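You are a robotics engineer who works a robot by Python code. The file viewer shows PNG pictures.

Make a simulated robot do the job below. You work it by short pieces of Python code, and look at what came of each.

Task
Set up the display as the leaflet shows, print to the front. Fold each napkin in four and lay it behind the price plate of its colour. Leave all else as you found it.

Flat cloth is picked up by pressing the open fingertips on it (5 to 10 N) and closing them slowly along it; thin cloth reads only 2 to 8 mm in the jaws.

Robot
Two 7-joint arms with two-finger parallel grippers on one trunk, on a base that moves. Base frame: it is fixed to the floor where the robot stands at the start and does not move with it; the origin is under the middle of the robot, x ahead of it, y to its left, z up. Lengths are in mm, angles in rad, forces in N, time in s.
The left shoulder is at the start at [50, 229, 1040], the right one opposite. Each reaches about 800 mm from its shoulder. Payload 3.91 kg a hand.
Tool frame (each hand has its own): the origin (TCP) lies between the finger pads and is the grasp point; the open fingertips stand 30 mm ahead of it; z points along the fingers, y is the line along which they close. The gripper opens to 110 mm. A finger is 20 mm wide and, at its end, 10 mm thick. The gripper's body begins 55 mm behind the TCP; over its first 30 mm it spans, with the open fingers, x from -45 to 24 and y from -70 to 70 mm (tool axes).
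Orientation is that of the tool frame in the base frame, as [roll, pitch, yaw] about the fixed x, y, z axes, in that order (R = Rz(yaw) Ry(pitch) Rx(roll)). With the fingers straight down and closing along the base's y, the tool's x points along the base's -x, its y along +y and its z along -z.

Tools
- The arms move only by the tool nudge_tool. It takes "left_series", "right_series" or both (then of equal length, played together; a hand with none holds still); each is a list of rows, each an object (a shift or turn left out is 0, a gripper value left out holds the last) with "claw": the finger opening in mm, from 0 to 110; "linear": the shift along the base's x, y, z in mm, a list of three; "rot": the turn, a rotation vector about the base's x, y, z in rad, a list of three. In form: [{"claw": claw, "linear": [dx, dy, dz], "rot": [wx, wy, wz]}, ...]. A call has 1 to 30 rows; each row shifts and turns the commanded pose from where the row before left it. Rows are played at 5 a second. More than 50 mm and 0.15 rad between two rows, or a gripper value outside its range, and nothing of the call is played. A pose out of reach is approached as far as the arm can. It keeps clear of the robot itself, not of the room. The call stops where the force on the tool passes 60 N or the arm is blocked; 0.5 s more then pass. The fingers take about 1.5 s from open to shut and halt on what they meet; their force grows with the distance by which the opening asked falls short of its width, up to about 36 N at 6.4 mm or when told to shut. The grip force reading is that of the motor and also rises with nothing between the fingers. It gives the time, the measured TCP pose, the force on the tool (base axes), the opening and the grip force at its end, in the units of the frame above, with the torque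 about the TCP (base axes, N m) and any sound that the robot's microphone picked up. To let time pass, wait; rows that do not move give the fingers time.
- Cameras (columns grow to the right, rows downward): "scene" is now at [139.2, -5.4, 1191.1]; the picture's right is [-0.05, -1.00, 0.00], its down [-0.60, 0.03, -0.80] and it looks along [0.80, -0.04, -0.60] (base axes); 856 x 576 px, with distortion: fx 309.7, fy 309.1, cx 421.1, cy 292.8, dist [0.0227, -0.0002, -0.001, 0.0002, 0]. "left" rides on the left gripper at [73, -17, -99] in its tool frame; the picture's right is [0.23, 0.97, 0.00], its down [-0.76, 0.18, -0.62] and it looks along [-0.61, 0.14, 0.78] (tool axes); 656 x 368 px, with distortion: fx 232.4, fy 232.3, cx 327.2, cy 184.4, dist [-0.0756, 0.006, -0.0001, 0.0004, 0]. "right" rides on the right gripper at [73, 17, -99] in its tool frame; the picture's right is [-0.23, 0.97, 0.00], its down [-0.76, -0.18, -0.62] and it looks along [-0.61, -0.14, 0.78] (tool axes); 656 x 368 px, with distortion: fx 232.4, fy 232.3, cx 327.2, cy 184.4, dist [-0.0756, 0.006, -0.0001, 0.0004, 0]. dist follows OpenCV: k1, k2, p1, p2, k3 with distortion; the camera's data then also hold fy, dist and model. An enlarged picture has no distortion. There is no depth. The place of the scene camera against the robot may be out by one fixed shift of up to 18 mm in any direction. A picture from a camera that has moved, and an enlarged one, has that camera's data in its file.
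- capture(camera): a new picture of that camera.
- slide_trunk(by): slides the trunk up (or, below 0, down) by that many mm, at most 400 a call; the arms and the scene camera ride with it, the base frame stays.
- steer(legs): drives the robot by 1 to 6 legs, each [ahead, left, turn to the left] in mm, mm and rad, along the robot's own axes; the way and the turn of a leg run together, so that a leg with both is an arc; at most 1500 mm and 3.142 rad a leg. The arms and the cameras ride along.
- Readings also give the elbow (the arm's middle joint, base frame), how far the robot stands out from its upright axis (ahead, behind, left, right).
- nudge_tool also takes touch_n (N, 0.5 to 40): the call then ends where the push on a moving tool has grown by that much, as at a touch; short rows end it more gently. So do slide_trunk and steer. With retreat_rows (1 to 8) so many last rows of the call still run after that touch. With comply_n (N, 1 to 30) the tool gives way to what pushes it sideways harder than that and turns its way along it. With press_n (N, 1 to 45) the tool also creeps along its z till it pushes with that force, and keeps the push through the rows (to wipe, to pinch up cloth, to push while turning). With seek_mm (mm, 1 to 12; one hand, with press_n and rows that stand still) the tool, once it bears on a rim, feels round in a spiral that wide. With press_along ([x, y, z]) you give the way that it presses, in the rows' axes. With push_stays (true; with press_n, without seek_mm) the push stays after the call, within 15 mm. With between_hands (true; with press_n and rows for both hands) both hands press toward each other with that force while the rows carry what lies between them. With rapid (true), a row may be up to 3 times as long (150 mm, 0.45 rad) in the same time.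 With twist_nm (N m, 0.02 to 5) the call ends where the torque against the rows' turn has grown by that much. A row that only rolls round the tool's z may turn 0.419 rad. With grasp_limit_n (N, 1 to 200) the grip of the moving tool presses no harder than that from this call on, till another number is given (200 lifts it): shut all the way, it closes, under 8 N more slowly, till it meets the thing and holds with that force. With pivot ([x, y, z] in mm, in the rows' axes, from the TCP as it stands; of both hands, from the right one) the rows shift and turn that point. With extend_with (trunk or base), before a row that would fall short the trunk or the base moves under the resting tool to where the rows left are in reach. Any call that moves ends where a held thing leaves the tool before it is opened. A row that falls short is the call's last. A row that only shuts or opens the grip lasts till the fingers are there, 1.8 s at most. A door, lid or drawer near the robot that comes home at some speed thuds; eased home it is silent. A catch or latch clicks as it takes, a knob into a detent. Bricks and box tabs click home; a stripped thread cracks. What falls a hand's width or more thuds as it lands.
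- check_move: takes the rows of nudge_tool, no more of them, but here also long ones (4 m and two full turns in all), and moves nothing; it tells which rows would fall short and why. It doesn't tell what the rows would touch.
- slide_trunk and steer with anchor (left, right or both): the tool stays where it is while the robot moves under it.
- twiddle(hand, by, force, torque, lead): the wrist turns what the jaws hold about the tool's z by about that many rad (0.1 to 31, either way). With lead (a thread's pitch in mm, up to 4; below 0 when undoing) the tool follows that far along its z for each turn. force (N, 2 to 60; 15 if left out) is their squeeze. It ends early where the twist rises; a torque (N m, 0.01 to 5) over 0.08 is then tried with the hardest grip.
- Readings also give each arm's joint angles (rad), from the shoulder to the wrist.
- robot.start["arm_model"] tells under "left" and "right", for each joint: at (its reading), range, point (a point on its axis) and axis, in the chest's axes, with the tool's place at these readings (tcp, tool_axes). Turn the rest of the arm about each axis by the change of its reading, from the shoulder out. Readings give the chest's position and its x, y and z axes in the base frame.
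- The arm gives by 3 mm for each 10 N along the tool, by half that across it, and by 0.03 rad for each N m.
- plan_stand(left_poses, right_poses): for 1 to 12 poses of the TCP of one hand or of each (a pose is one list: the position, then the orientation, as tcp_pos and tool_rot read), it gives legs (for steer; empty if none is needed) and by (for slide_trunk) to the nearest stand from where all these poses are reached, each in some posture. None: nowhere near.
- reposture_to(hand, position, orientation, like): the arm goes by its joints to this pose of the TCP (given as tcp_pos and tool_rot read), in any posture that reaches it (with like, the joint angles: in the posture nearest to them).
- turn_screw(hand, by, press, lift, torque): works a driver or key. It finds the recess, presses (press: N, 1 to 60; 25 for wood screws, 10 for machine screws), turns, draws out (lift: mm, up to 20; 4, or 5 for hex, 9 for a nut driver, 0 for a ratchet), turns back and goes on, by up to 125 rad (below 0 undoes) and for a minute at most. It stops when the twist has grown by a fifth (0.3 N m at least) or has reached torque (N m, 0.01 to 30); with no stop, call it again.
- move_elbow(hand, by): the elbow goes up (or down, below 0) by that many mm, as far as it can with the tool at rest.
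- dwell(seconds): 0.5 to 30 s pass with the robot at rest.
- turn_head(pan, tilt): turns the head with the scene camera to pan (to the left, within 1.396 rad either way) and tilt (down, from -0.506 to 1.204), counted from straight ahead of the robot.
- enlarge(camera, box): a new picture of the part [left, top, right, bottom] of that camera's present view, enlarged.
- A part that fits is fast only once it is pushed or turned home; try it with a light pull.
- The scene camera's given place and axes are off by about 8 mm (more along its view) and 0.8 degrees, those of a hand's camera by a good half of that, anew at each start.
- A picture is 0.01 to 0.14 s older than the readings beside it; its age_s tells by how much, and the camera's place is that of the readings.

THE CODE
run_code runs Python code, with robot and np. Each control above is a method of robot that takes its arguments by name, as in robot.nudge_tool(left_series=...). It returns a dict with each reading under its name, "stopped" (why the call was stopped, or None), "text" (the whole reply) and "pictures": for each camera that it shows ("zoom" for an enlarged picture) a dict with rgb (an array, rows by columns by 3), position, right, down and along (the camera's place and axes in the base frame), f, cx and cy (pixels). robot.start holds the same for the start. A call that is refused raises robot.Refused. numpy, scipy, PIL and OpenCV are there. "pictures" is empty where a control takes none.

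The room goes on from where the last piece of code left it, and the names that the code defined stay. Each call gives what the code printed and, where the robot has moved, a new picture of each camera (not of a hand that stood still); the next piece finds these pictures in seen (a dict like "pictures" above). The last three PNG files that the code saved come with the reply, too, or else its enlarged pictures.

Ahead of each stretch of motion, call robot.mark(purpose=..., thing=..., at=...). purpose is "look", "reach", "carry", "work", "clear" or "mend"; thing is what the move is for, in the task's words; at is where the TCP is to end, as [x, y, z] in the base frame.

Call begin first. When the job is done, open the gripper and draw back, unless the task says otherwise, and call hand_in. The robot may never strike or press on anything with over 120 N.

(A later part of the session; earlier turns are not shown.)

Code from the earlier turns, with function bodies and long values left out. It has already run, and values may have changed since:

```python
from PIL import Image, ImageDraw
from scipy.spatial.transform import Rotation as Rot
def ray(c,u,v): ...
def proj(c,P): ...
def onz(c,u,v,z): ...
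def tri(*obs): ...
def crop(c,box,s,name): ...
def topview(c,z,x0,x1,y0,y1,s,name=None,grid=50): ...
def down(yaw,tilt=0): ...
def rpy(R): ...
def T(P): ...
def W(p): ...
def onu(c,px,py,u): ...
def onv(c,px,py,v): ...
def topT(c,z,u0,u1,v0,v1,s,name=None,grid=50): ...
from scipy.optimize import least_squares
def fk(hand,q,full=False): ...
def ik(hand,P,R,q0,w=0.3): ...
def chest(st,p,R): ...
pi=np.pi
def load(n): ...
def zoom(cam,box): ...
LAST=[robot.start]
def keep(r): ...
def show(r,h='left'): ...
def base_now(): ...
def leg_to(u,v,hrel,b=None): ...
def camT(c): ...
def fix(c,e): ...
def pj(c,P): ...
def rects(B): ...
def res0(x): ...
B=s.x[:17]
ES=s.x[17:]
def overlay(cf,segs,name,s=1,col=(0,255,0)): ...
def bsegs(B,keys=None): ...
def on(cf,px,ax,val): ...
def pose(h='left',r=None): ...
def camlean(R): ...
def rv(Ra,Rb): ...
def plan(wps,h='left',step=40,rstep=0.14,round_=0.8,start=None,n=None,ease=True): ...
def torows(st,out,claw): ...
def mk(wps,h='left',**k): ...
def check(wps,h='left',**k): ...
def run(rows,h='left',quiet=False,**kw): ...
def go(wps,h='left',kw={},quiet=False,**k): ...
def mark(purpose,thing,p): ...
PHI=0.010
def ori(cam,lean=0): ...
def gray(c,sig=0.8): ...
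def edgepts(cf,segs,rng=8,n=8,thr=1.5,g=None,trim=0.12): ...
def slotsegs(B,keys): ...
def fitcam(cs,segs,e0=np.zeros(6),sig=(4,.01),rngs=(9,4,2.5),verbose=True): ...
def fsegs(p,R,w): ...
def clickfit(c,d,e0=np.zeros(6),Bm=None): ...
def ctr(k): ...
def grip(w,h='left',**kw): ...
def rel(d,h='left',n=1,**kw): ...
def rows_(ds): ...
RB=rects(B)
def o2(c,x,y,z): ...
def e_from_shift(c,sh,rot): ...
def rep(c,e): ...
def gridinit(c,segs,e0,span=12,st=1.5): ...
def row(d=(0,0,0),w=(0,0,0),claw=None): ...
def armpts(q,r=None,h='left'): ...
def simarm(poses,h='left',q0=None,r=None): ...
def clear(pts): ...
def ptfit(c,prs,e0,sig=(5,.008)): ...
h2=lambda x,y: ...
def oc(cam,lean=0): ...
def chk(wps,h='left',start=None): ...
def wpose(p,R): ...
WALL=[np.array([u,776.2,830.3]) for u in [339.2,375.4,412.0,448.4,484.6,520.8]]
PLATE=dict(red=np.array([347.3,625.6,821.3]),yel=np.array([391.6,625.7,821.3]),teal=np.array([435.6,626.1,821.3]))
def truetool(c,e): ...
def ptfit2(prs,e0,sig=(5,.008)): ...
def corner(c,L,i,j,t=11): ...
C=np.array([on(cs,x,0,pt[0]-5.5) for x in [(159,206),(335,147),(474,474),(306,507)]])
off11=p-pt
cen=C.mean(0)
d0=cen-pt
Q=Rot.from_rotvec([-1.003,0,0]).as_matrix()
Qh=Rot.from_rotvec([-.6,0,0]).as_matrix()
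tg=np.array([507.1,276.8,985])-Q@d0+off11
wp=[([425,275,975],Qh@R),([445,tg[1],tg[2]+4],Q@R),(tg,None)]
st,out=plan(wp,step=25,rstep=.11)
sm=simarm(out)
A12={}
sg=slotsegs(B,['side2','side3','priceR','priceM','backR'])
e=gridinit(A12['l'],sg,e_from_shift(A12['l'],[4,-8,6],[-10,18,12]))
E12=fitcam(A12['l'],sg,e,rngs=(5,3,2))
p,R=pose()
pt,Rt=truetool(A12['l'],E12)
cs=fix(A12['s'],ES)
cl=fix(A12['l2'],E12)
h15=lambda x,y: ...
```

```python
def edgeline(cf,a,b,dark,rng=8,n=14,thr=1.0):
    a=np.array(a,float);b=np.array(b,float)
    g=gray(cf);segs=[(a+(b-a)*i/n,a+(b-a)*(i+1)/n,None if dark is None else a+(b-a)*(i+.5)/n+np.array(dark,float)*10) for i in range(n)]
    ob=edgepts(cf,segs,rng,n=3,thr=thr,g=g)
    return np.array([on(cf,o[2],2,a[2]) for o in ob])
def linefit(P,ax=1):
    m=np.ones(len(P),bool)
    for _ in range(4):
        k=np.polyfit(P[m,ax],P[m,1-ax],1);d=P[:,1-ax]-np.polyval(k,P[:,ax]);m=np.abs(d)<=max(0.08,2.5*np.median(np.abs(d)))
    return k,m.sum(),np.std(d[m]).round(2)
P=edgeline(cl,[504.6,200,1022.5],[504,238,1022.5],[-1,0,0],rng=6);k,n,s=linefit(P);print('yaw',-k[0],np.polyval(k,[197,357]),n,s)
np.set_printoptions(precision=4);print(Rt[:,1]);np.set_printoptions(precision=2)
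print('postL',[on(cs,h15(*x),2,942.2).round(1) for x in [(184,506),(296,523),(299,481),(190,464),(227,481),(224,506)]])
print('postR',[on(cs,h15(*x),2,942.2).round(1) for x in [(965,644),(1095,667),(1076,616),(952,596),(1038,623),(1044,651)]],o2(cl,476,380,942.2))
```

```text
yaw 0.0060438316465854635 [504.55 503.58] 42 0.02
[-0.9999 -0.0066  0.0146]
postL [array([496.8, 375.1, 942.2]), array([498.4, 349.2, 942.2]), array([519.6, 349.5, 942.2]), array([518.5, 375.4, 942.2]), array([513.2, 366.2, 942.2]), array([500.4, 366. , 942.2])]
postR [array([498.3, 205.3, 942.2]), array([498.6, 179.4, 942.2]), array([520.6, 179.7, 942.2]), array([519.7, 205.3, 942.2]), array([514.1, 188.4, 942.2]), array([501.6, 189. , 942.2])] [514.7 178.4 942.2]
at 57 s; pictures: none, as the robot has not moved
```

```python
p0=pose()[0];mark('carry','sign',p0+[-2,0,-52])
r=run([row([-2.1,0,-4],[0,-.008,0])]+rows_([[0,0,-4]]*3+[[0,0,-5]]*7+[[0,0,-3]]*3),touch_n=4)
print(pose()[0]-p0)
z=zoom('scene',[495,225,645,325])
```

```text
t 60.5 stopped stopped in row 14 (left hand): the force on the tool changed by as much as was asked; the commanded pose now lies on the row's line, as far along as the tool got | T [505.9 279.3 960. ] rot [-3.128, -0.89, -1.71] F [1.3 1.  0.3] M [-0.13  0.11 -0.18] w 11.1 g 35.5
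   q [1.028, 1.264, -0.937, 1.164, -1.021, 1.07, -1.056] elbow [ 261.  604. 1071.] chest [-227.8  373.  1117.6]
   > left joints allow a turn about the tool's z of: [1.92, -4.014]
   > stopped in row 14 (left hand): the force on the tool changed by as much as was asked; the commanded pose now lies on the row's line, as far along as the tool got
[ -2.59   0.45 -51.3 ]
at 60 s; pictures: scene, left, 145_zoom.png
```

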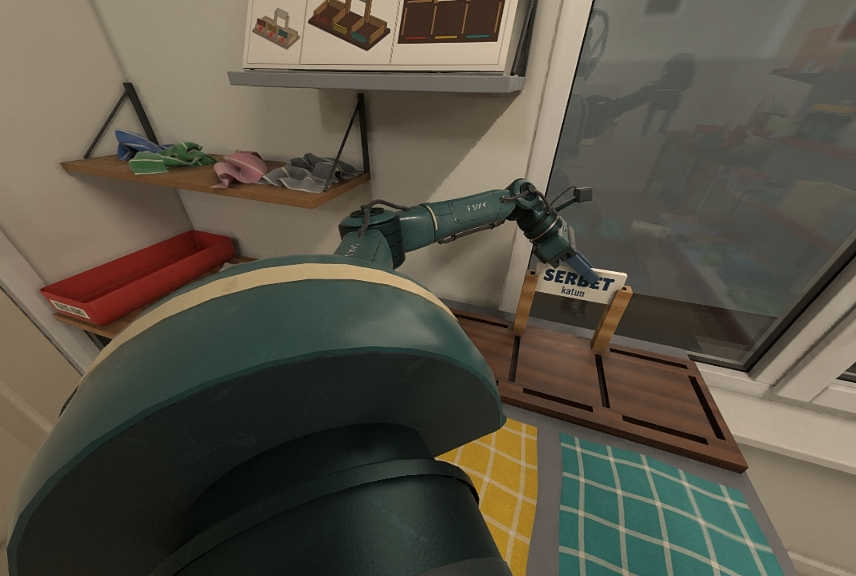

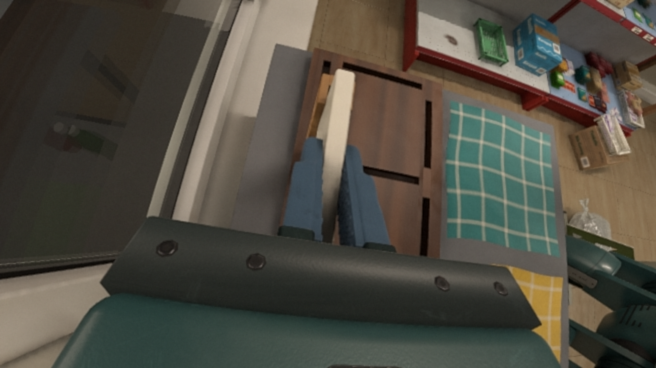

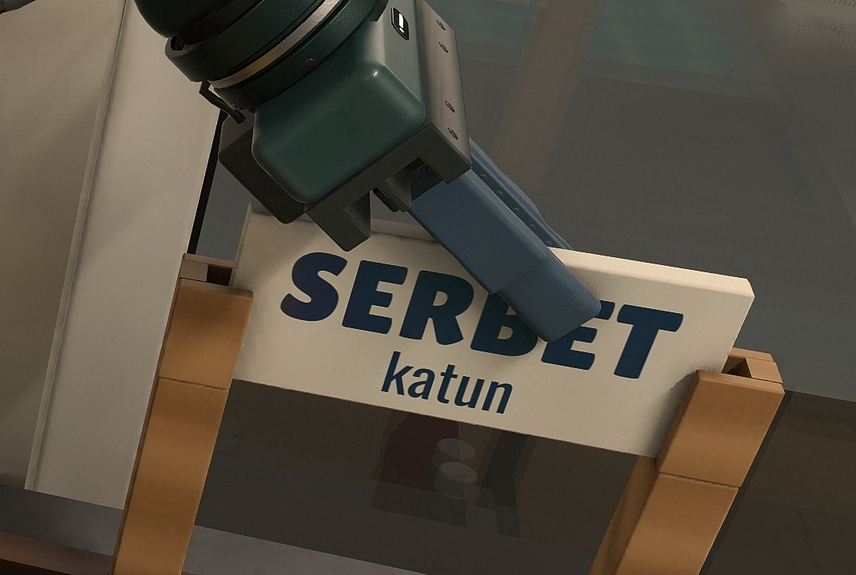

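```python
LW=0.35;OFFW=np.array([-1.8,11,-7.5])
RERR=Rot.from_rotvec([-.013,.011,.008]).as_matrix()
def wallgrip(i): return WALL[i]+[0,-4,-4]+OFFW
p,R=pose()
g0=wallgrip(0);Rg=oc(-pi/2,LW)
wp=[(p+[-4,8,38],None,30),([425,360,1000],oc(-pi/2,-.65),27),([350,620,930],oc(-pi/2,.2),25),(g0+[0,-40,50],Rg,25)]
print(chk(wp+[(g0,None),(g0+[0,0,25],None),(g0+[0,-25,65],None),([330,600,905],None),([330,300,905],oc(-2.5,LW)),([400,36,880],oc(-pi,LW)),([408,36,819],None)]))
st,out=plan(wp);sm=simarm(out);print([clear(x[2])['grey'] for x in sm],[clear(x[2])['wood'] for x in sm])
mark('clear','sign',p+[0,8,38])
r=grip(30)
mark('reach','first wall',g0)
r=go(wp)
```

```text
every row is in reach
[115, 87, 70, 57, 50, 48, 49, 53, 56, 62, 70, 82, 95, 107, 118, 121] [154, 143, 130, 127, 133, 142, 147, 150, 152, 152, 150, 138, 114, 92, 73, 67]
t 61.0 stopped None | T [505.9 279.3 959.9] rot [-3.128, -0.89, -1.71] F [1.5 1.1 0.5] M [-0.06  0.1  -0.17] w 30.2 g 0.1
   q [1.028, 1.264, -0.937, 1.164, -1.021, 1.068, -1.054] elbow [ 261.  604. 1071.] chest [-227.7  373.  1117.6]
   > left joints allow a turn about the tool's z of: [1.92, -4.014]
t 64.6 stopped None | T [338.  744.1 868.4] rot [-3.126, 0.354, -1.703] F [-0.7 -0.5 -0.2] M [ 0.06 -0.09 -0.02] w 24.1 g 0.0
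   q [0.812, 2.161, -1.532, 1.794, -1.63, 1.061, -0.977] elbow [ 105.  749. 1226.] chest [-227.6  373.1 1118.5]
   > left joints allow a turn about the tool's z of: [1.92, -4.014]
at 65 s; pictures: scene, left
```

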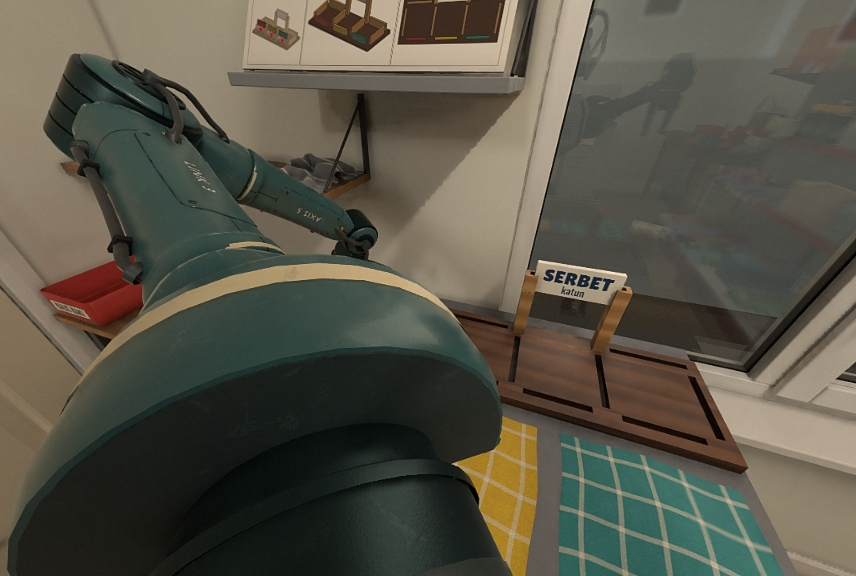

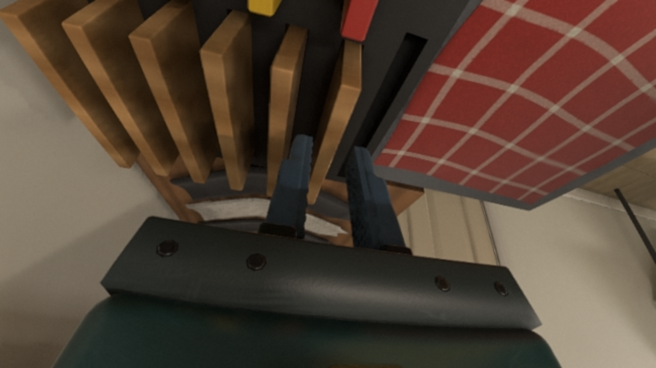

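```python
def topsegs(c,L,t=10.4):
    P=[corner(c,L,i,j,t) for i,j in [(-1,-1),(1,-1),(1,1),(-1,1)]]
    return [(P[i],P[(i+1)%4],(P[i]+P[(i+1)%4])-c) for i in range(4)]
HANDMASK=None
def rackfit(items,box,e0sh=(7,-8,5),e0rot=(-13,20,16),show_=True):
    c=zoom('left',box);sg=[s for cc,L in items for s in topsegs(cc,L)]
    e=e_from_shift(c,e0sh,e0rot)
    e=fitcam(c,sg,e,rngs=(7,4,2.5),sig=(3,.006));rep(c,e)
    p,R=pose();pt,Rt=truetool(c,e);print('true',pt,'told-true',(p-pt).round(1),'rot err',(rv(R,Rt)*1000).round())
    if show_: overlay(fix(c,e),[(a,b) for a,b,_ in sg],'a.png',2)
    return c,e,pt,Rt
c,e,pt,Rt=rackfit([(w,139.5) for w in WALL[:5]]+[(PLATE['red'],119),(PLATE['yel'],119)],[60,0,440,213])
cf=fix(c,e)
```

```text
fit n 106 med res px 0.6938725892352346 e [-5.27 -0.68 -6.93] [13.03 24.76 -2.59]
cam shift in T [ 6.16 -5.06  3.57] rot [-17.05   7.45  21.05]
true [339.1  735.61 873.65] told-true [-1.1  8.4 -5.3] rot err [-17.   2.  10.]
at 65 s; pictures: a.png
```

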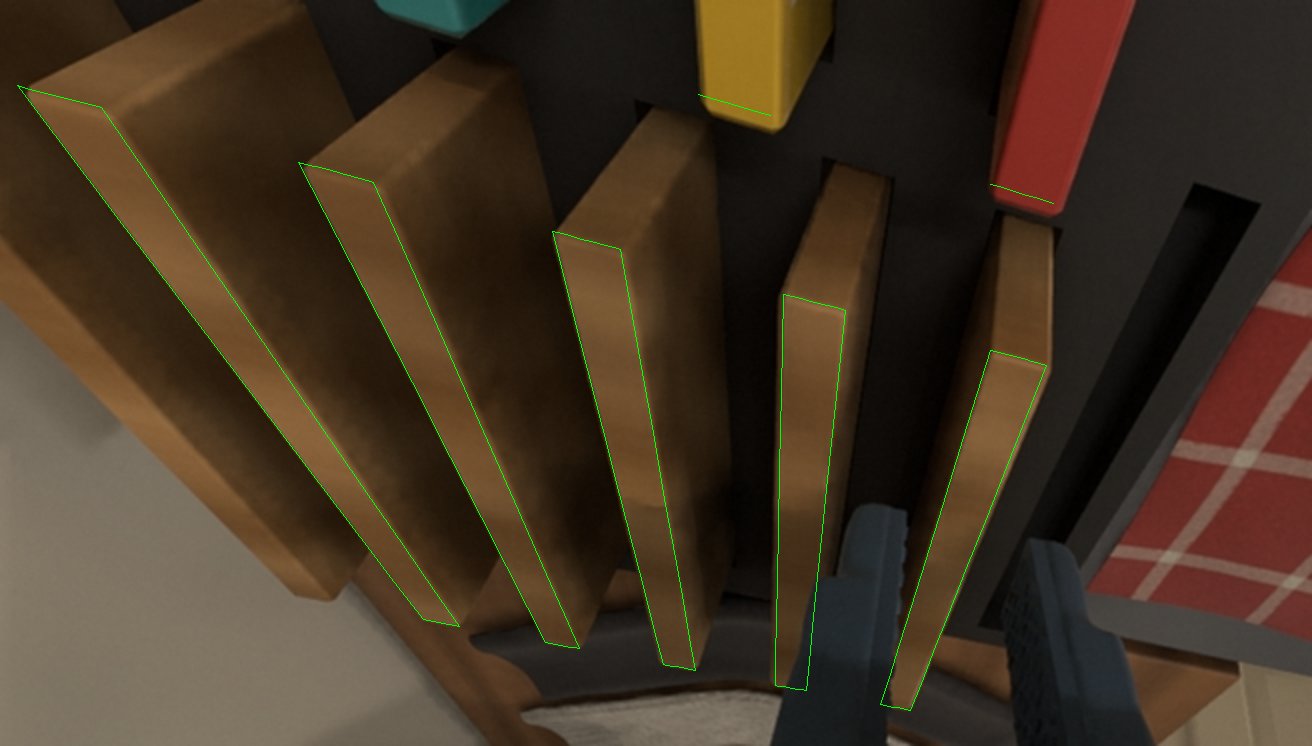

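```python
OFFW=np.array([-1.1,9.5,-6.5])
g0=wallgrip(0)
r=go([(g0+[0,-14,28],Rg),(g0,None)],step=22);assert not r['stopped']
r=grip(0);P_pick,R_pick=pose()
G={};G['a']=zoom('left',[240,0,440,240])
OFFB=np.array([0,9,-8.5])
def sidehover(k,h=24):
    c=ctr(k);return np.array([c[0]-4,c[1],826+h])+OFFB
tg=sidehover('side3');Rp=oc(-pi,LW)
mark('carry','first wall',tg-[0,0,24])
r=go([(P_pick+[0,0,30],None),(P_pick+[0,-12,70],None)],step=18,round_=.5);assert not r['stopped']
r=go([([335,620,905],None),([345,300,905],oc(-2.5,LW)),(tg+[-12,15,30],Rp),(tg,None)],step=42)
```

```text
t 66.0 stopped None | T [338.7 780.5 819.7] rot [-3.135, 0.37, -1.7] F [-0.8 -0.7 -0.2] M [ 0.09 -0.1  -0.03] w 24.1 g 0.0
   q [0.803, 2.068, -1.693, 1.656, -1.632, 0.909, -1.011] elbow [ 126.  745. 1207.] chest [-227.5  373.1 1118.4]
   > left joints allow a turn about the tool's z of: [1.92, -4.014]
t 66.8 stopped None | T [337.6 780.4 819.6] rot [-3.135, 0.37, -1.7] F [-1.  -0.5 -0.5] M [ 0.08 -0.13 -0.04] w 11.1 g 35.7
   q [0.803, 2.07, -1.695, 1.662, -1.635, 0.909, -1.007] elbow [ 125.  745. 1208.] chest [-227.6  373.1 1118.4]
   > left joints allow a turn about the tool's z of: [1.92, -4.014]
t 68.4 stopped None | T [338.5 768.3 890.4] rot [-3.132, 0.373, -1.696] F [-0.4 -0.6 -1.1] M [ 0.1  -0.06 -0.01] w 11.1 g 35.8
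   q [0.798, 2.208, -1.511, 1.752, -1.581, 1.084, -1.066] elbow [  94.  750. 1236.] chest [-227.5  373.1 1118.2]
   > left joints allow a turn about the tool's z of: [1.92, -4.014]
t 72.9 stopped None | T [409.9  34.2 841. ] rot [3.129, 0.36, 3.002] F [-0.4 -0.1 -0.2] M [ 0.   -0.03 -0.01] w 11.1 g 36.0
   q [1.306, 0.255, -1.255, 0.637, -2.265, 1.395, -1.899] elbow [ 218.  304. 1044.] chest [-227.5  373.1 1118.1]
   > left joints allow a turn about the tool's z of: [1.047, -5.061]
at 73 s; pictures: scene, left, 154_zoom.png
```

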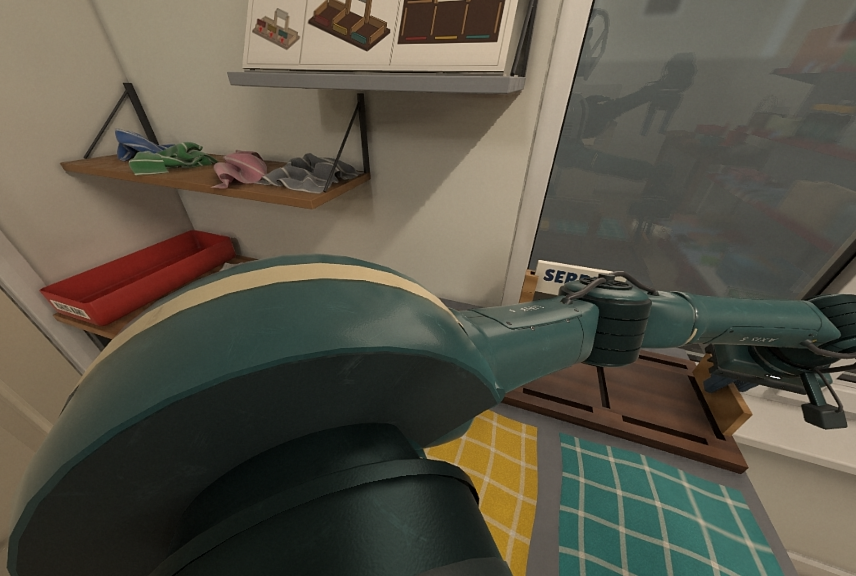

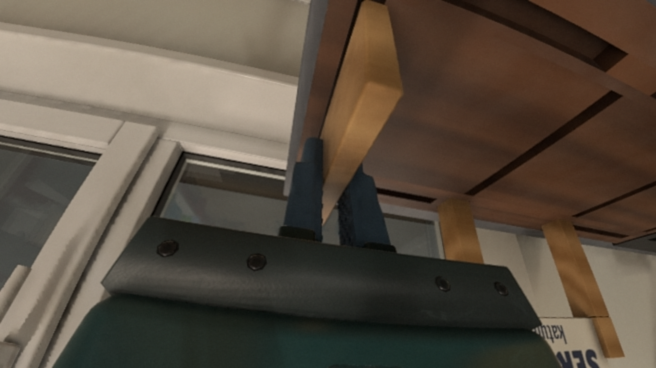

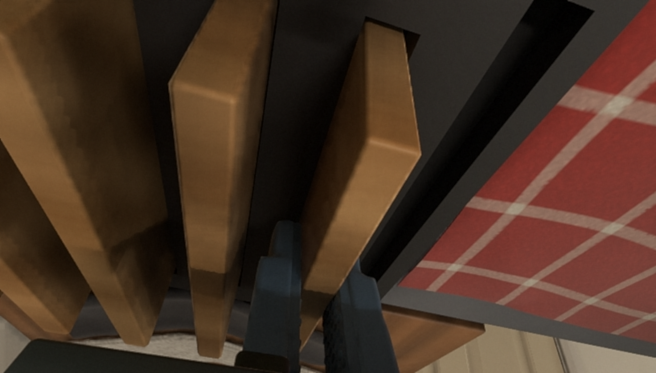

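```python
r13=LAST[0];A13={};A13['s']=zoom('scene',[650,345,800,480]);A13['l']=zoom('left',[270,0,656,240]);A13['l2']=zoom('left',[290,0,430,110])
sg=slotsegs(B,['side2','priceR','priceM','side1','backR'])
e=gridinit(A13['l'],sg,e_from_shift(A13['l'],[0,-6,6],[-10,12,12]),span=8)
E13=fitcam(A13['l'],sg,e,rngs=(7,4,2));rep(A13['l'],E13)
p,R=pose();pt,Rt=truetool(A13['l'],E13);print(pt,'told-true',(p-pt).round(1),'rot err',(rv(R,Rt)*1000).round())
overlay(fix(A13['s'],ES),bsegs(B),'a.png');overlay(fix(A13['l'],E13),bsegs(B),'b.png',2);overlay(fix(A13['l2'],E13),bsegs(B),'c.png',2)
```

```text
fit n 73 med res px 0.13736427978718063 e [-12.15   4.1   -5.21] [  3.62  11.61 -13.32]
cam shift in T [  0.2  -11.92   7.04] rot [-6.3   3.53 16.53]
[408.03  25.41 850.92] told-true [ 1.8  8.8 -9.9] rot err [-12.   2.   6.]
at 73 s; pictures: a.png, b.png, c.png
```

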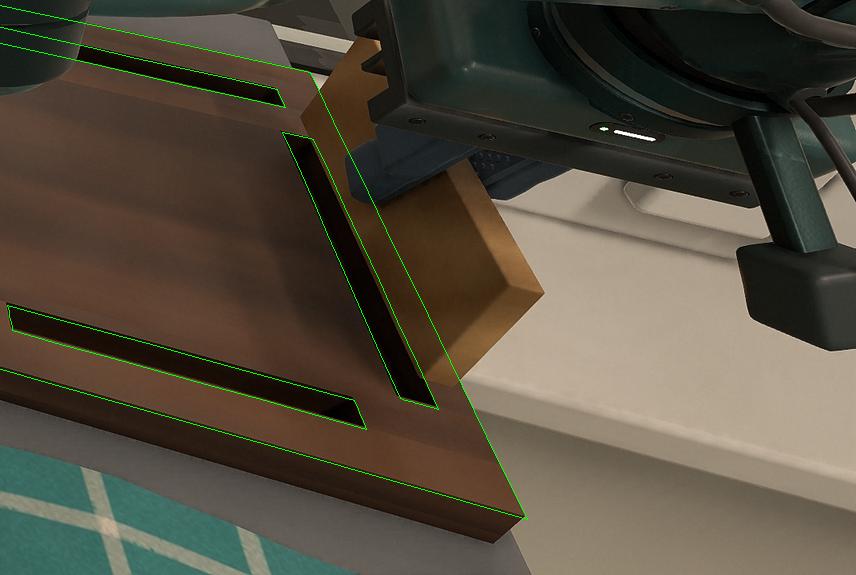

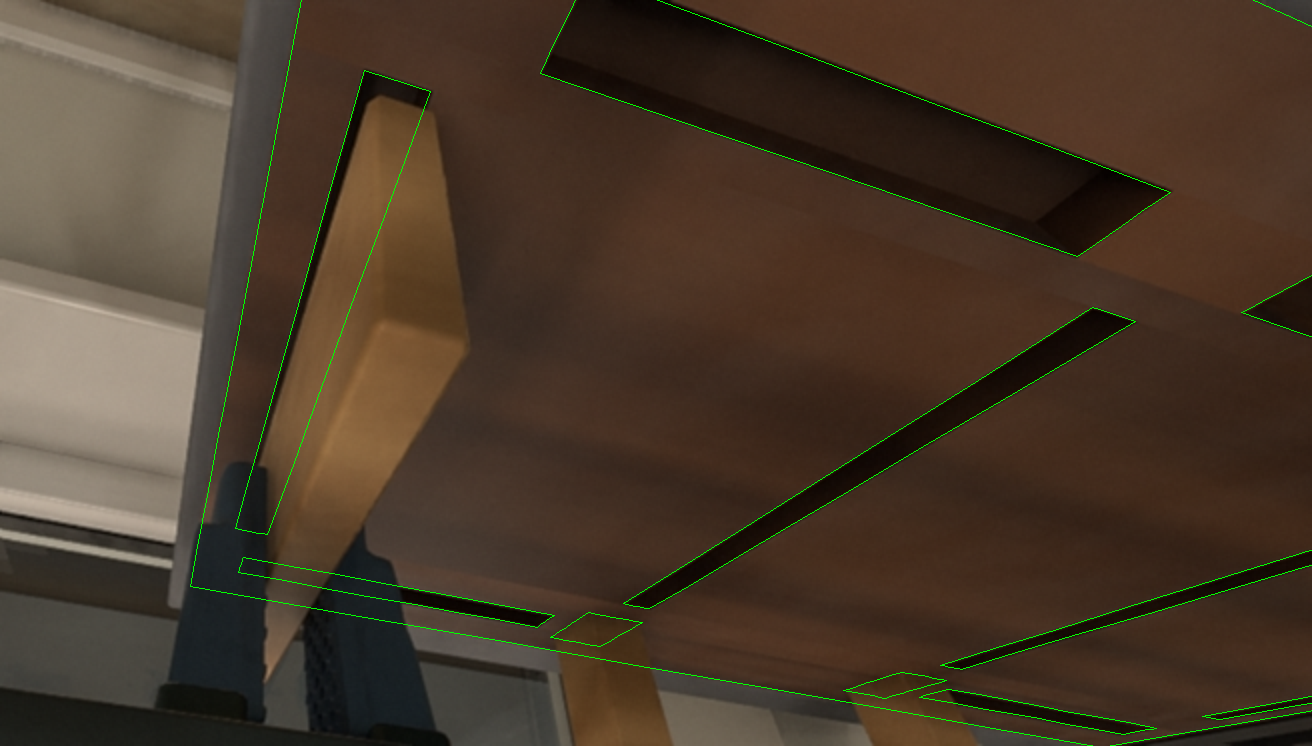

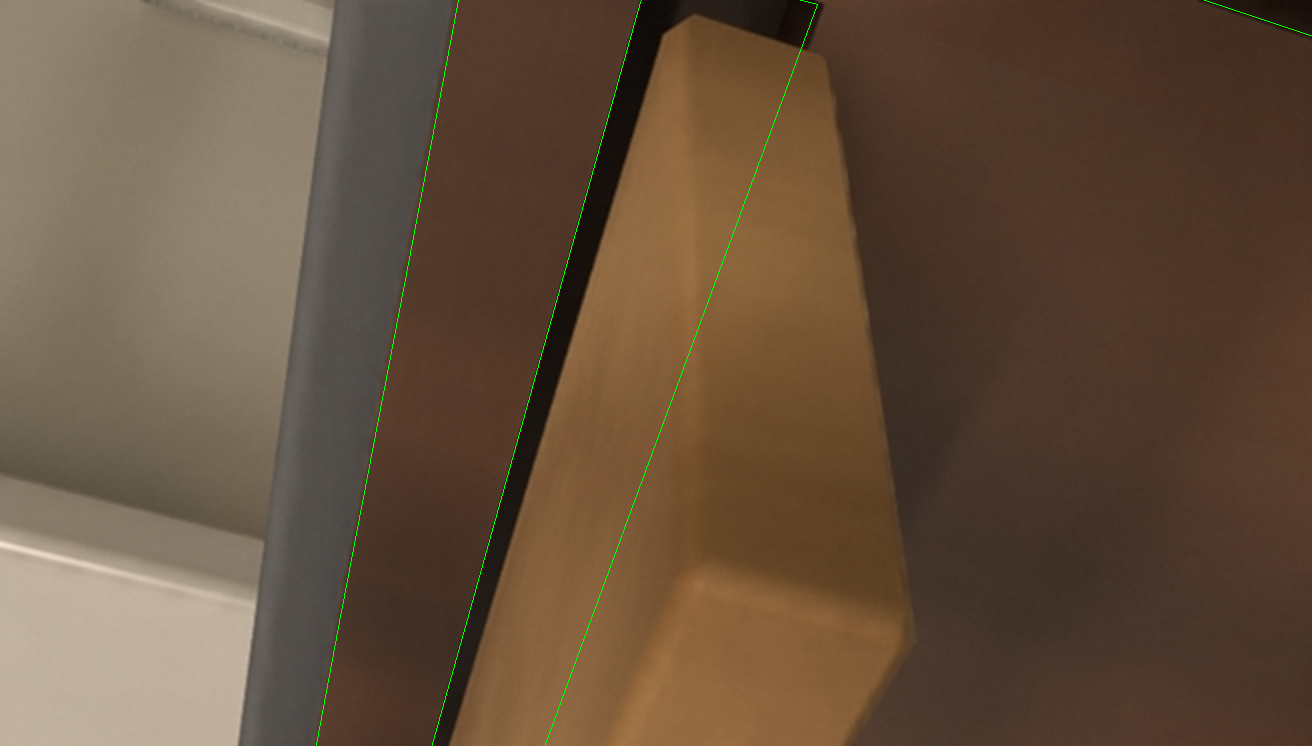

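```python
cs=fix(A13['s'],ES);cl=fix(A13['l2'],E13)
print('nb left',tri((cs,421,378),(cl,*h2(828,55))),'nb right',tri((cs,453,386),(cl,*h2(672,8))),'nt left',tri((cs,511,285),(cl,*h2(917,632))),'nt right',tri((cs,545,293),(cl,*h2(690,572))))
print(RB['side3'],on(cs,(301,119),2,797))
def boxedges(c,Rb,dims):
    "12 edges of a box with their two face normals; box axes: x length, y thickness, z up"
    E=[];h=np.array(dims)/2
    for ax in range(3):
        o=[k for k in range(3) if k!=ax]
        for i in (-1,1):
            for j in (-1,1):
                m=np.zeros(3);m[o[0]]=i*(h[o[0]]-.25);m[o[1]]=j*(h[o[1]]-.25);d=np.zeros(3);d[ax]=h[ax]
                E.append((c+Rb@(m-d),c+Rb@(m+d),i*Rb[:,o[0]],j*Rb[:,o[1]]))
    return E
def hidden(cf,P,tool):
    "does the gripper hide P"
    if tool is None: return False
    pt,Rt=tool;X=(np.linspace(P,cf['position'],160 if np.linalg.norm(P-cf['position'])<300 else 500)-pt)@Rt
    x,y,z=X.T
    f=(np.abs(x)<15)&(np.abs(y)>4)&(np.abs(y)<22)&(z>-60)&(z<33)
    b=(x>-48)&(x<27)&(np.abs(y)<72)&(z<-52)&(z>-200)
    return bool(f.any() or b.any())
def fitbox(cams,c0,Rb0,dims,tool,sig=(2,.012),rngs=(10,5,3),name=None):
    x=np.zeros(6);gs=[gray(c) for c in cams]
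    def geo(x): return boxedges(c0+x[:3],Rot.from_rotvec(x[3:]).as_matrix()@Rb0,dims)
    for rng in rngs:
        E=geo(x);OB=[]
        for cf,g in zip(cams,gs):
            ob=[]
            for k,(a,b,n1,n2) in enumerate(E):
                v=cf['position']-(a+b)/2
                if (n1@v>0)==(n2@v>0): continue
                for s,t,px,nn in edgepts(cf,[(a,b,None)],rng,n=14,thr=.8,g=g,trim=.2 if np.linalg.norm(b-a)<20 else .06):
                    if not hidden(cf,a+(b-a)*t,tool): ob.append((k,t,px,nn))
            OB.append(ob)
        def f(x):
            E=geo(x);out=[]
            for cf,ob in zip(cams,OB):
                if ob:
                    P=np.array([E[k][0]+(E[k][1]-E[k][0])*t for k,t,_,_ in ob])
                    out+=list(((pj(cf,P)-np.array([o[2] for o in ob]))*np.array([o[3] for o in ob])).sum(1)/0.8)
            return np.r_[out,x[:3]/sig[0],x[3:]/sig[1]]
        s=least_squares(f,x,loss='cauchy',x_scale=[1,1,1,.01,.01,.01]);x=s.x
    print('box n',[len(o) for o in OB],'med px',(np.median(np.abs(s.fun[:-6]))*.8).round(2),'moved',x[:3],(x[3:]*1000).round())
    if name:
        for cf,nm in zip(cams,name): overlay(cf,[(e[0],e[1]) for e in geo(x)]+bsegs(B),nm,2 if cf['rgb'].shape[1]<700 else 1)
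    return c0+x[:3],Rot.from_rotvec(x[3:]).as_matrix()@Rb0
WD=(139.5,11.1,59)
RZ=lambda a:Rot.from_euler('z',a).as_matrix()
def inhand(cen,Rb,P,R,off): 
    pt=P-off;Rt=RERR@R;return Rt.T@(cen-pt),Rt.T@Rb
IH=inhand(WALL[0]-[0,0,29.5],RZ(pi/2+PHI),P_pick,R_pick,OFFW);print(IH)
cw,Rw=fitbox([fix(A13['l'],E13),cs],pt+Rt@IH[0],Rt@IH[1],WD,(pt,Rt),name=['a.png','b.png'])
def slotdelta(cw,Rw,dims,k,yaw):
    foot=cw-Rw[:,2]*dims[2]/2;Rd=RZ(yaw+PHI)
    if Rd[:,0]@Rw[:,0]<0: Rd=RZ(yaw+PHI+pi)
    w=rv(Rw,Rd);d=ctr(k)-foot;print('foot to slot',d,'turn',(w*1000).round(1));return foot,d,w
foot,d,w=slotdelta(cw,Rw,WD,'side3',0)
print('in hand',Rt.T@(cw-pt),Rot.from_matrix(Rt.T@Rw@IH[1].T).as_rotvec()*1000)
```

```text
nb left (array([342.73,  30.04, 799.8 ]), [0.9, 0.9]) nb right (array([343.25,  19.4 , 799.47]), [1.1, 1.1]) nt left (array([343.01,  30.19, 858.24]), [0.5, 0.5]) nt right (array([343.7 ,  19.62, 857.61]), [0.7, 0.7])
{'FL': array([343.74,  30.56, 785.57]), 'FR': array([343.86,  18.15, 785.57]), 'BR': array([484.84,  19.52, 785.57]), 'BL': array([484.72,  31.93, 785.57])} [483.77  29.79 797.  ]
(array([ 3.92, -0.73, 25.54]), array([[-0.94, -0.  , -0.35],
       [-0.  ,  1.  ,  0.  ],
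       [ 0.35,  0.01, -0.94]]))
box n [27, 29] med px 0.37 moved [-0.57 -0.26  0.3 ] [-16.  25. -14.]
foot to slot [  2.25   1.17 -10.87] turn [ 20.7 -23.9  18.8]
in hand [ 4.35 -0.98 25.06] [19.44 24.98  7.27]
at 73 s; pictures: a.png, b.png
```

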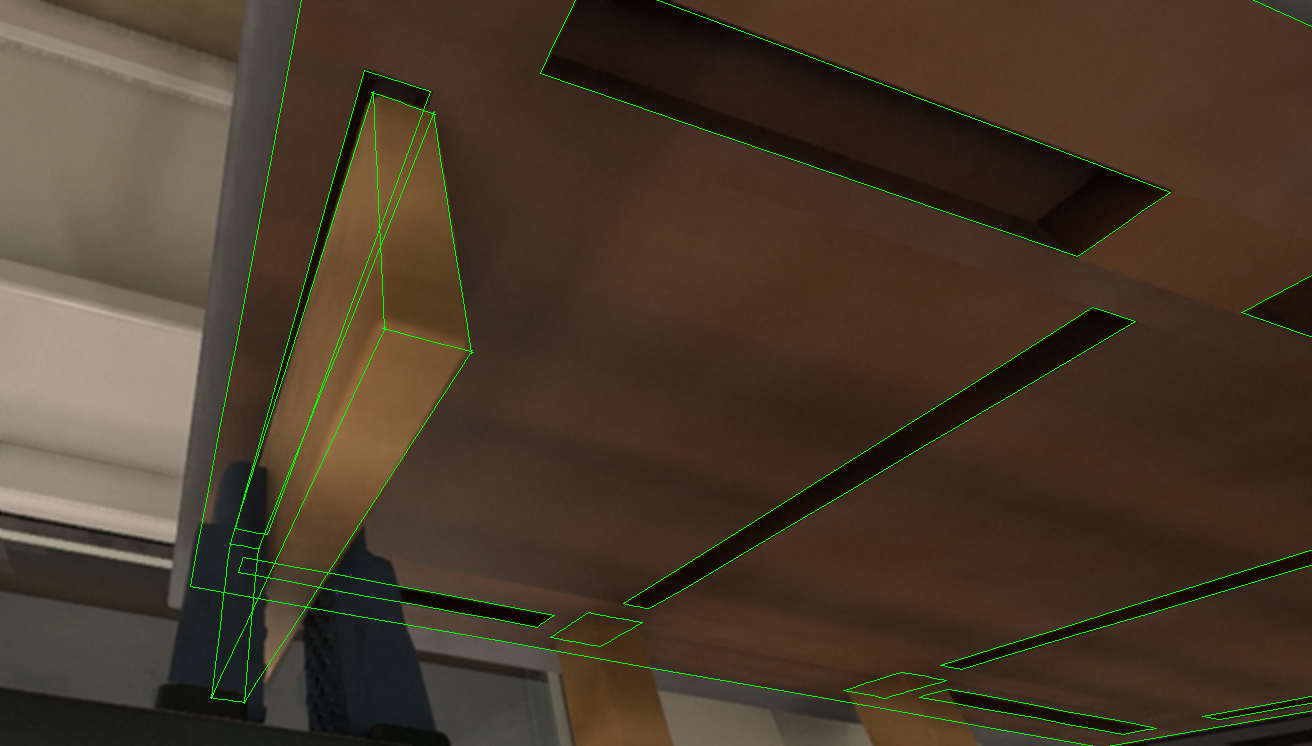

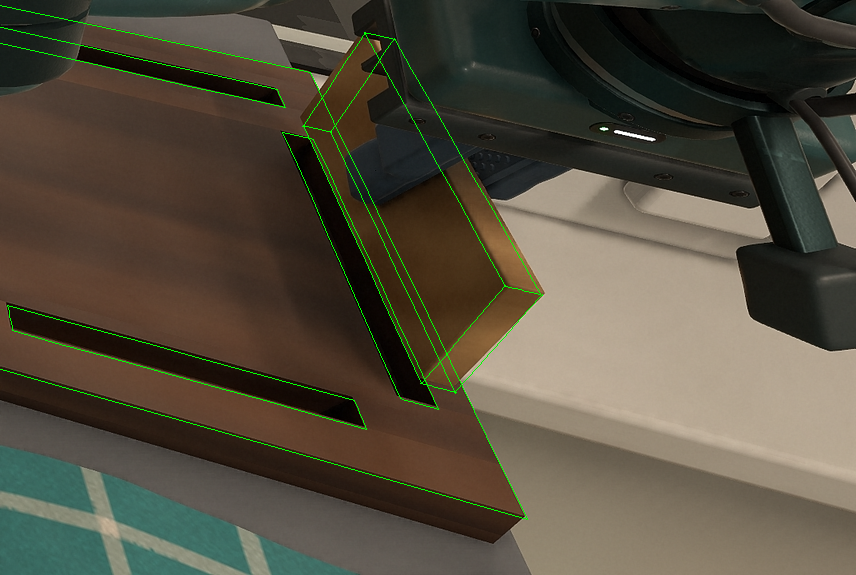

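```python
def lower(d,w,depth,foot=None,pt=None,tn=5):
    d=np.array(d,float);w=np.array(w,float)
    if foot is not None: d=d-np.cross(w,foot-pt)*[1,1,0]
    n=int(np.ceil((depth+4)/4));p0=pose()[0]
    r=run([row([d[0],d[1],-4],w)]+rows_([[0,0,-4]]*n),touch_n=tn)
    print('went',pose()[0]-p0,'expected',-depth);return r
r=lower([1.3,.4,0],[.005,-.006,.006],26.5,foot,pt)
z=zoom('scene',[650,345,800,480])
```

```text
t 75.2 stopped stopped in row 9 (left hand): the force on the tool changed by as much as was asked; the commanded pose now lies on the row's line, as far along as the tool got | T [411.   34.4 814.1] rot [3.13, 0.363, 3.004] F [ 0.1 -0.3  1.4] M [-0.03  0.03  0.03] w 11.1 g 36.5
   q [1.278, 0.22, -1.269, 0.56, -2.269, 1.326, -1.911] elbow [ 209.  298. 1035.] chest [-227.7  373.2 1118. ]
   > left joints allow a turn about the tool's z of: [1.047, -5.061]
   > stopped in row 9 (left hand): the force on the tool changed by as much as was asked; the commanded pose now lies on the row's line, as far along as the tool got
went [  1.19   0.16 -26.9 ] expected -26.5
at 75 s; pictures: scene, left, 162_zoom.png
```

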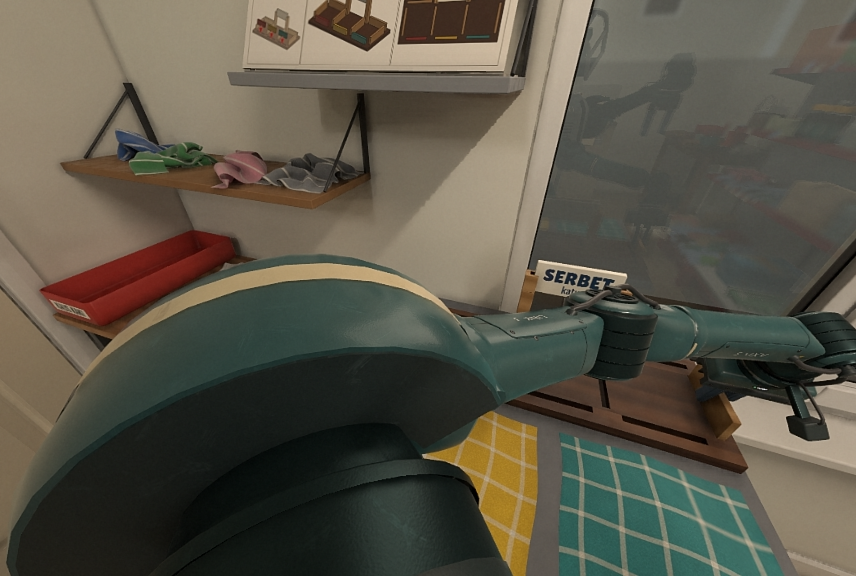

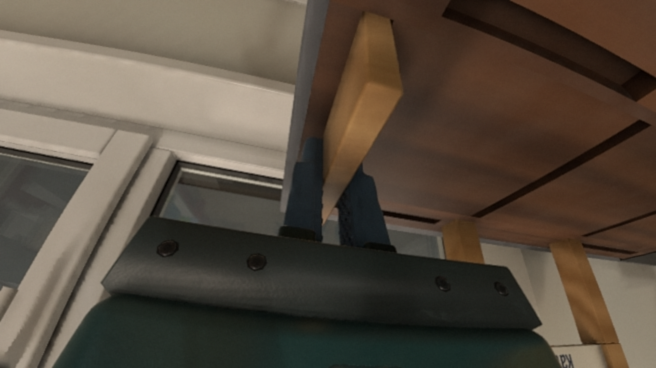

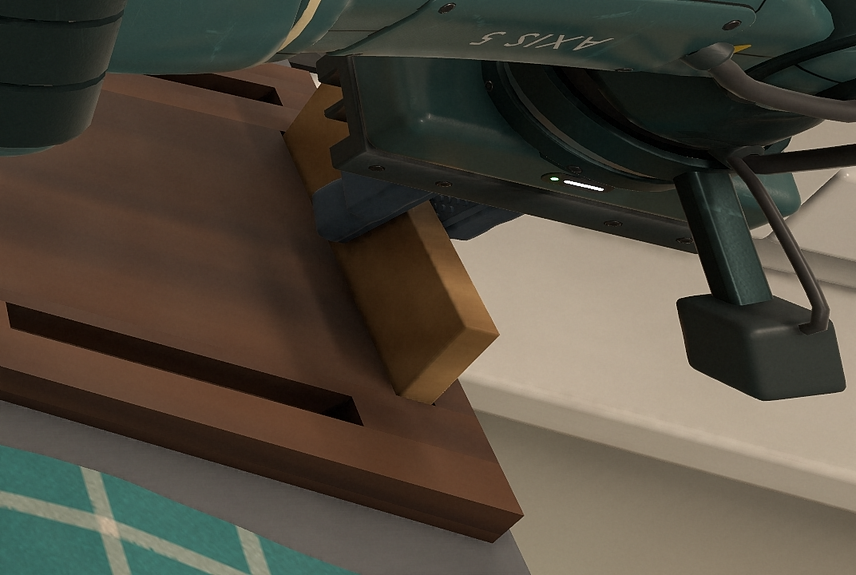

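```python
def fitin(cf,tool,IH,dims,sig=(2.5,.012),rngs=(12,6,3),name=None,s=2,yoff=-0.9):
    "held plate: slide and turn in the plane of the jaws; end faces, top edge and near bottom edge only"
    pt,Rt=tool;g=gray(cf);x=np.zeros(5)
    Rb=IH[1].copy();yb=np.array([0,np.sign(Rb[1,1]),0.]);xb=Rb[:,0]-yb*(Rb[:,0]@yb);xb/=np.linalg.norm(xb);Rb=np.stack([xb,yb,np.cross(xb,yb)],1)
    def ps(x): return pt+Rt@np.array([IH[0][0]+x[0],yoff+x[3],IH[0][2]+x[1]]),Rt@Rot.from_rotvec([0,x[2],0]).as_matrix()@Rot.from_rotvec(Rb[:,2]*x[4]).as_matrix()@Rb
    for rng in rngs:
        E=boxedges(*ps(x),dims);ob=[]
        for k,(a,b,n1,n2) in enumerate(E):
            v=cf['position']-(a+b)/2;f1,f2=n1@v>0,n2@v>0
            short=np.linalg.norm(b-a)<20
            if f1==f2 and not(f1 and short): continue
            cen=ps(x)[0]
            dark=None if f1==f2 else (a+b)/2*2-cen
            if f1!=f2: dark=(a+b)/2+(n1+n2)*10
            for s_,t,px,nn in edgepts(cf,[(a,b,dark)],rng,n=16,thr=.6,g=g,trim=.25 if short else .05):
                if not hidden(cf,a+(b-a)*t,tool): ob.append((k,t,px,nn,.5 if short and f1!=f2 else (2 if short else 1)))
        def f(x):
            E=boxedges(*ps(x),dims);P=np.array([E[o[0]][0]+(E[o[0]][1]-E[o[0]][0])*o[1] for o in ob])
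            return np.r_[((pj(cf,P)-np.array([o[2] for o in ob]))*np.array([o[3] for o in ob])).sum(1)/np.array([o[4] for o in ob]),x[:2]/sig[0],x[2]/sig[1],x[3]/.4,x[4]/.003]
        so=least_squares(f,x,loss='cauchy',x_scale=[1,1,.01,1,.01]);x=so.x
    print('in-hand fit n',len(ob),'med',np.median(np.abs(so.fun[:-5])).round(2),'x',(x*[1,1,1000,1,1000]).round(2))
    if name: overlay(cf,[(e[0],e[1]) for e in boxedges(*ps(x),dims)]+bsegs(B),name,s)
    return ps(x)
tool=truetool(A13['l'],E13)
for H in [58,59]:
    cw,Rw=fitin(fix(A13['l'],E13),tool,IH,(139.5,11.1,H),name='a.png');slotdelta(cw,Rw,(139.5,11.1,H),'side3',0)
def fetchwall(i,lead):
    g0=wallgrip(i);Rg=oc(-pi/2,LW)
    wp=lead+[([g0[0]-10,640,900],Rg,25),(g0+[0,-40,50],Rg,25)]
    print(chk(wp+[(g0,None)]))
    mark('reach','wall %d'%(i+1),g0)
    r=go(wp,step=44,rstep=.145);assert not r['stopped']
    return g0,Rg
p,R=pose();mark('clear','first wall',p+[0,0,50])
r=grip(25)
g0,Rg=fetchwall(1,[(p+[-8,0,55],None,25),([360,300,900],oc(-2.4,LW))])
c,e,pt,Rt=rackfit([(w,139.5) for w in WALL[1:]],[90,0,440,213],e0sh=(6,-6,4),e0rot=(-15,14,18))
```

```text
in-hand fit n 35 med 0.15 x [ 0.55 -6.43 -2.8  -0.83 -3.86]
foot to slot [  3.63   1.33 -16.89] turn [-0.3  3.8  6.1]
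in-hand fit n 35 med 0.2 x [ 0.48 -5.45 -4.75 -0.69 -5.9 ]
foot to slot [  3.16   1.19 -15.5 ] turn [-0.3  5.7  8.1]
t 75.8 stopped None | T [410.9  34.3 813.6] rot [3.13, 0.363, 3.004] F [-0.5 -0.1  0.2] M [ 0.02 -0.06  0.01] w 25.2 g 0.1
   q [1.276, 0.22, -1.271, 0.559, -2.267, 1.325, -1.911] elbow [ 209.  298. 1034.] chest [-227.6  373.1 1118.1]
   > left joints allow a turn about the tool's z of: [1.047, -5.061]
every row is in reach
t 80.4 stopped None | T [374.1 741.8 869.9] rot [-3.131, 0.365, -1.703] F [-0.6 -0.5 -0.3] M [ 0.08 -0.08 -0.03] w 25.2 g 0.1
   q [0.86, 2.063, -1.491, 1.653, -1.628, 1.157, -1.03] elbow [ 126.  746. 1203.] chest [-227.6  373.  1117.9]
   > left joints allow a turn about the tool's z of: [1.92, -4.014]
fit n 90 med res px 0.44138699308938634 e [-5.13  0.1  -8.36] [18.   22.41 -1.64]
cam shift in T [ 6.12 -5.93  4.87] rot [-21.47   5.76  18.3 ]
true [375.48 732.32 875.86] told-true [-1.4  9.5 -6. ] rot err [-22.   2.   9.]
at 80 s; pictures: scene, left, a.png
```

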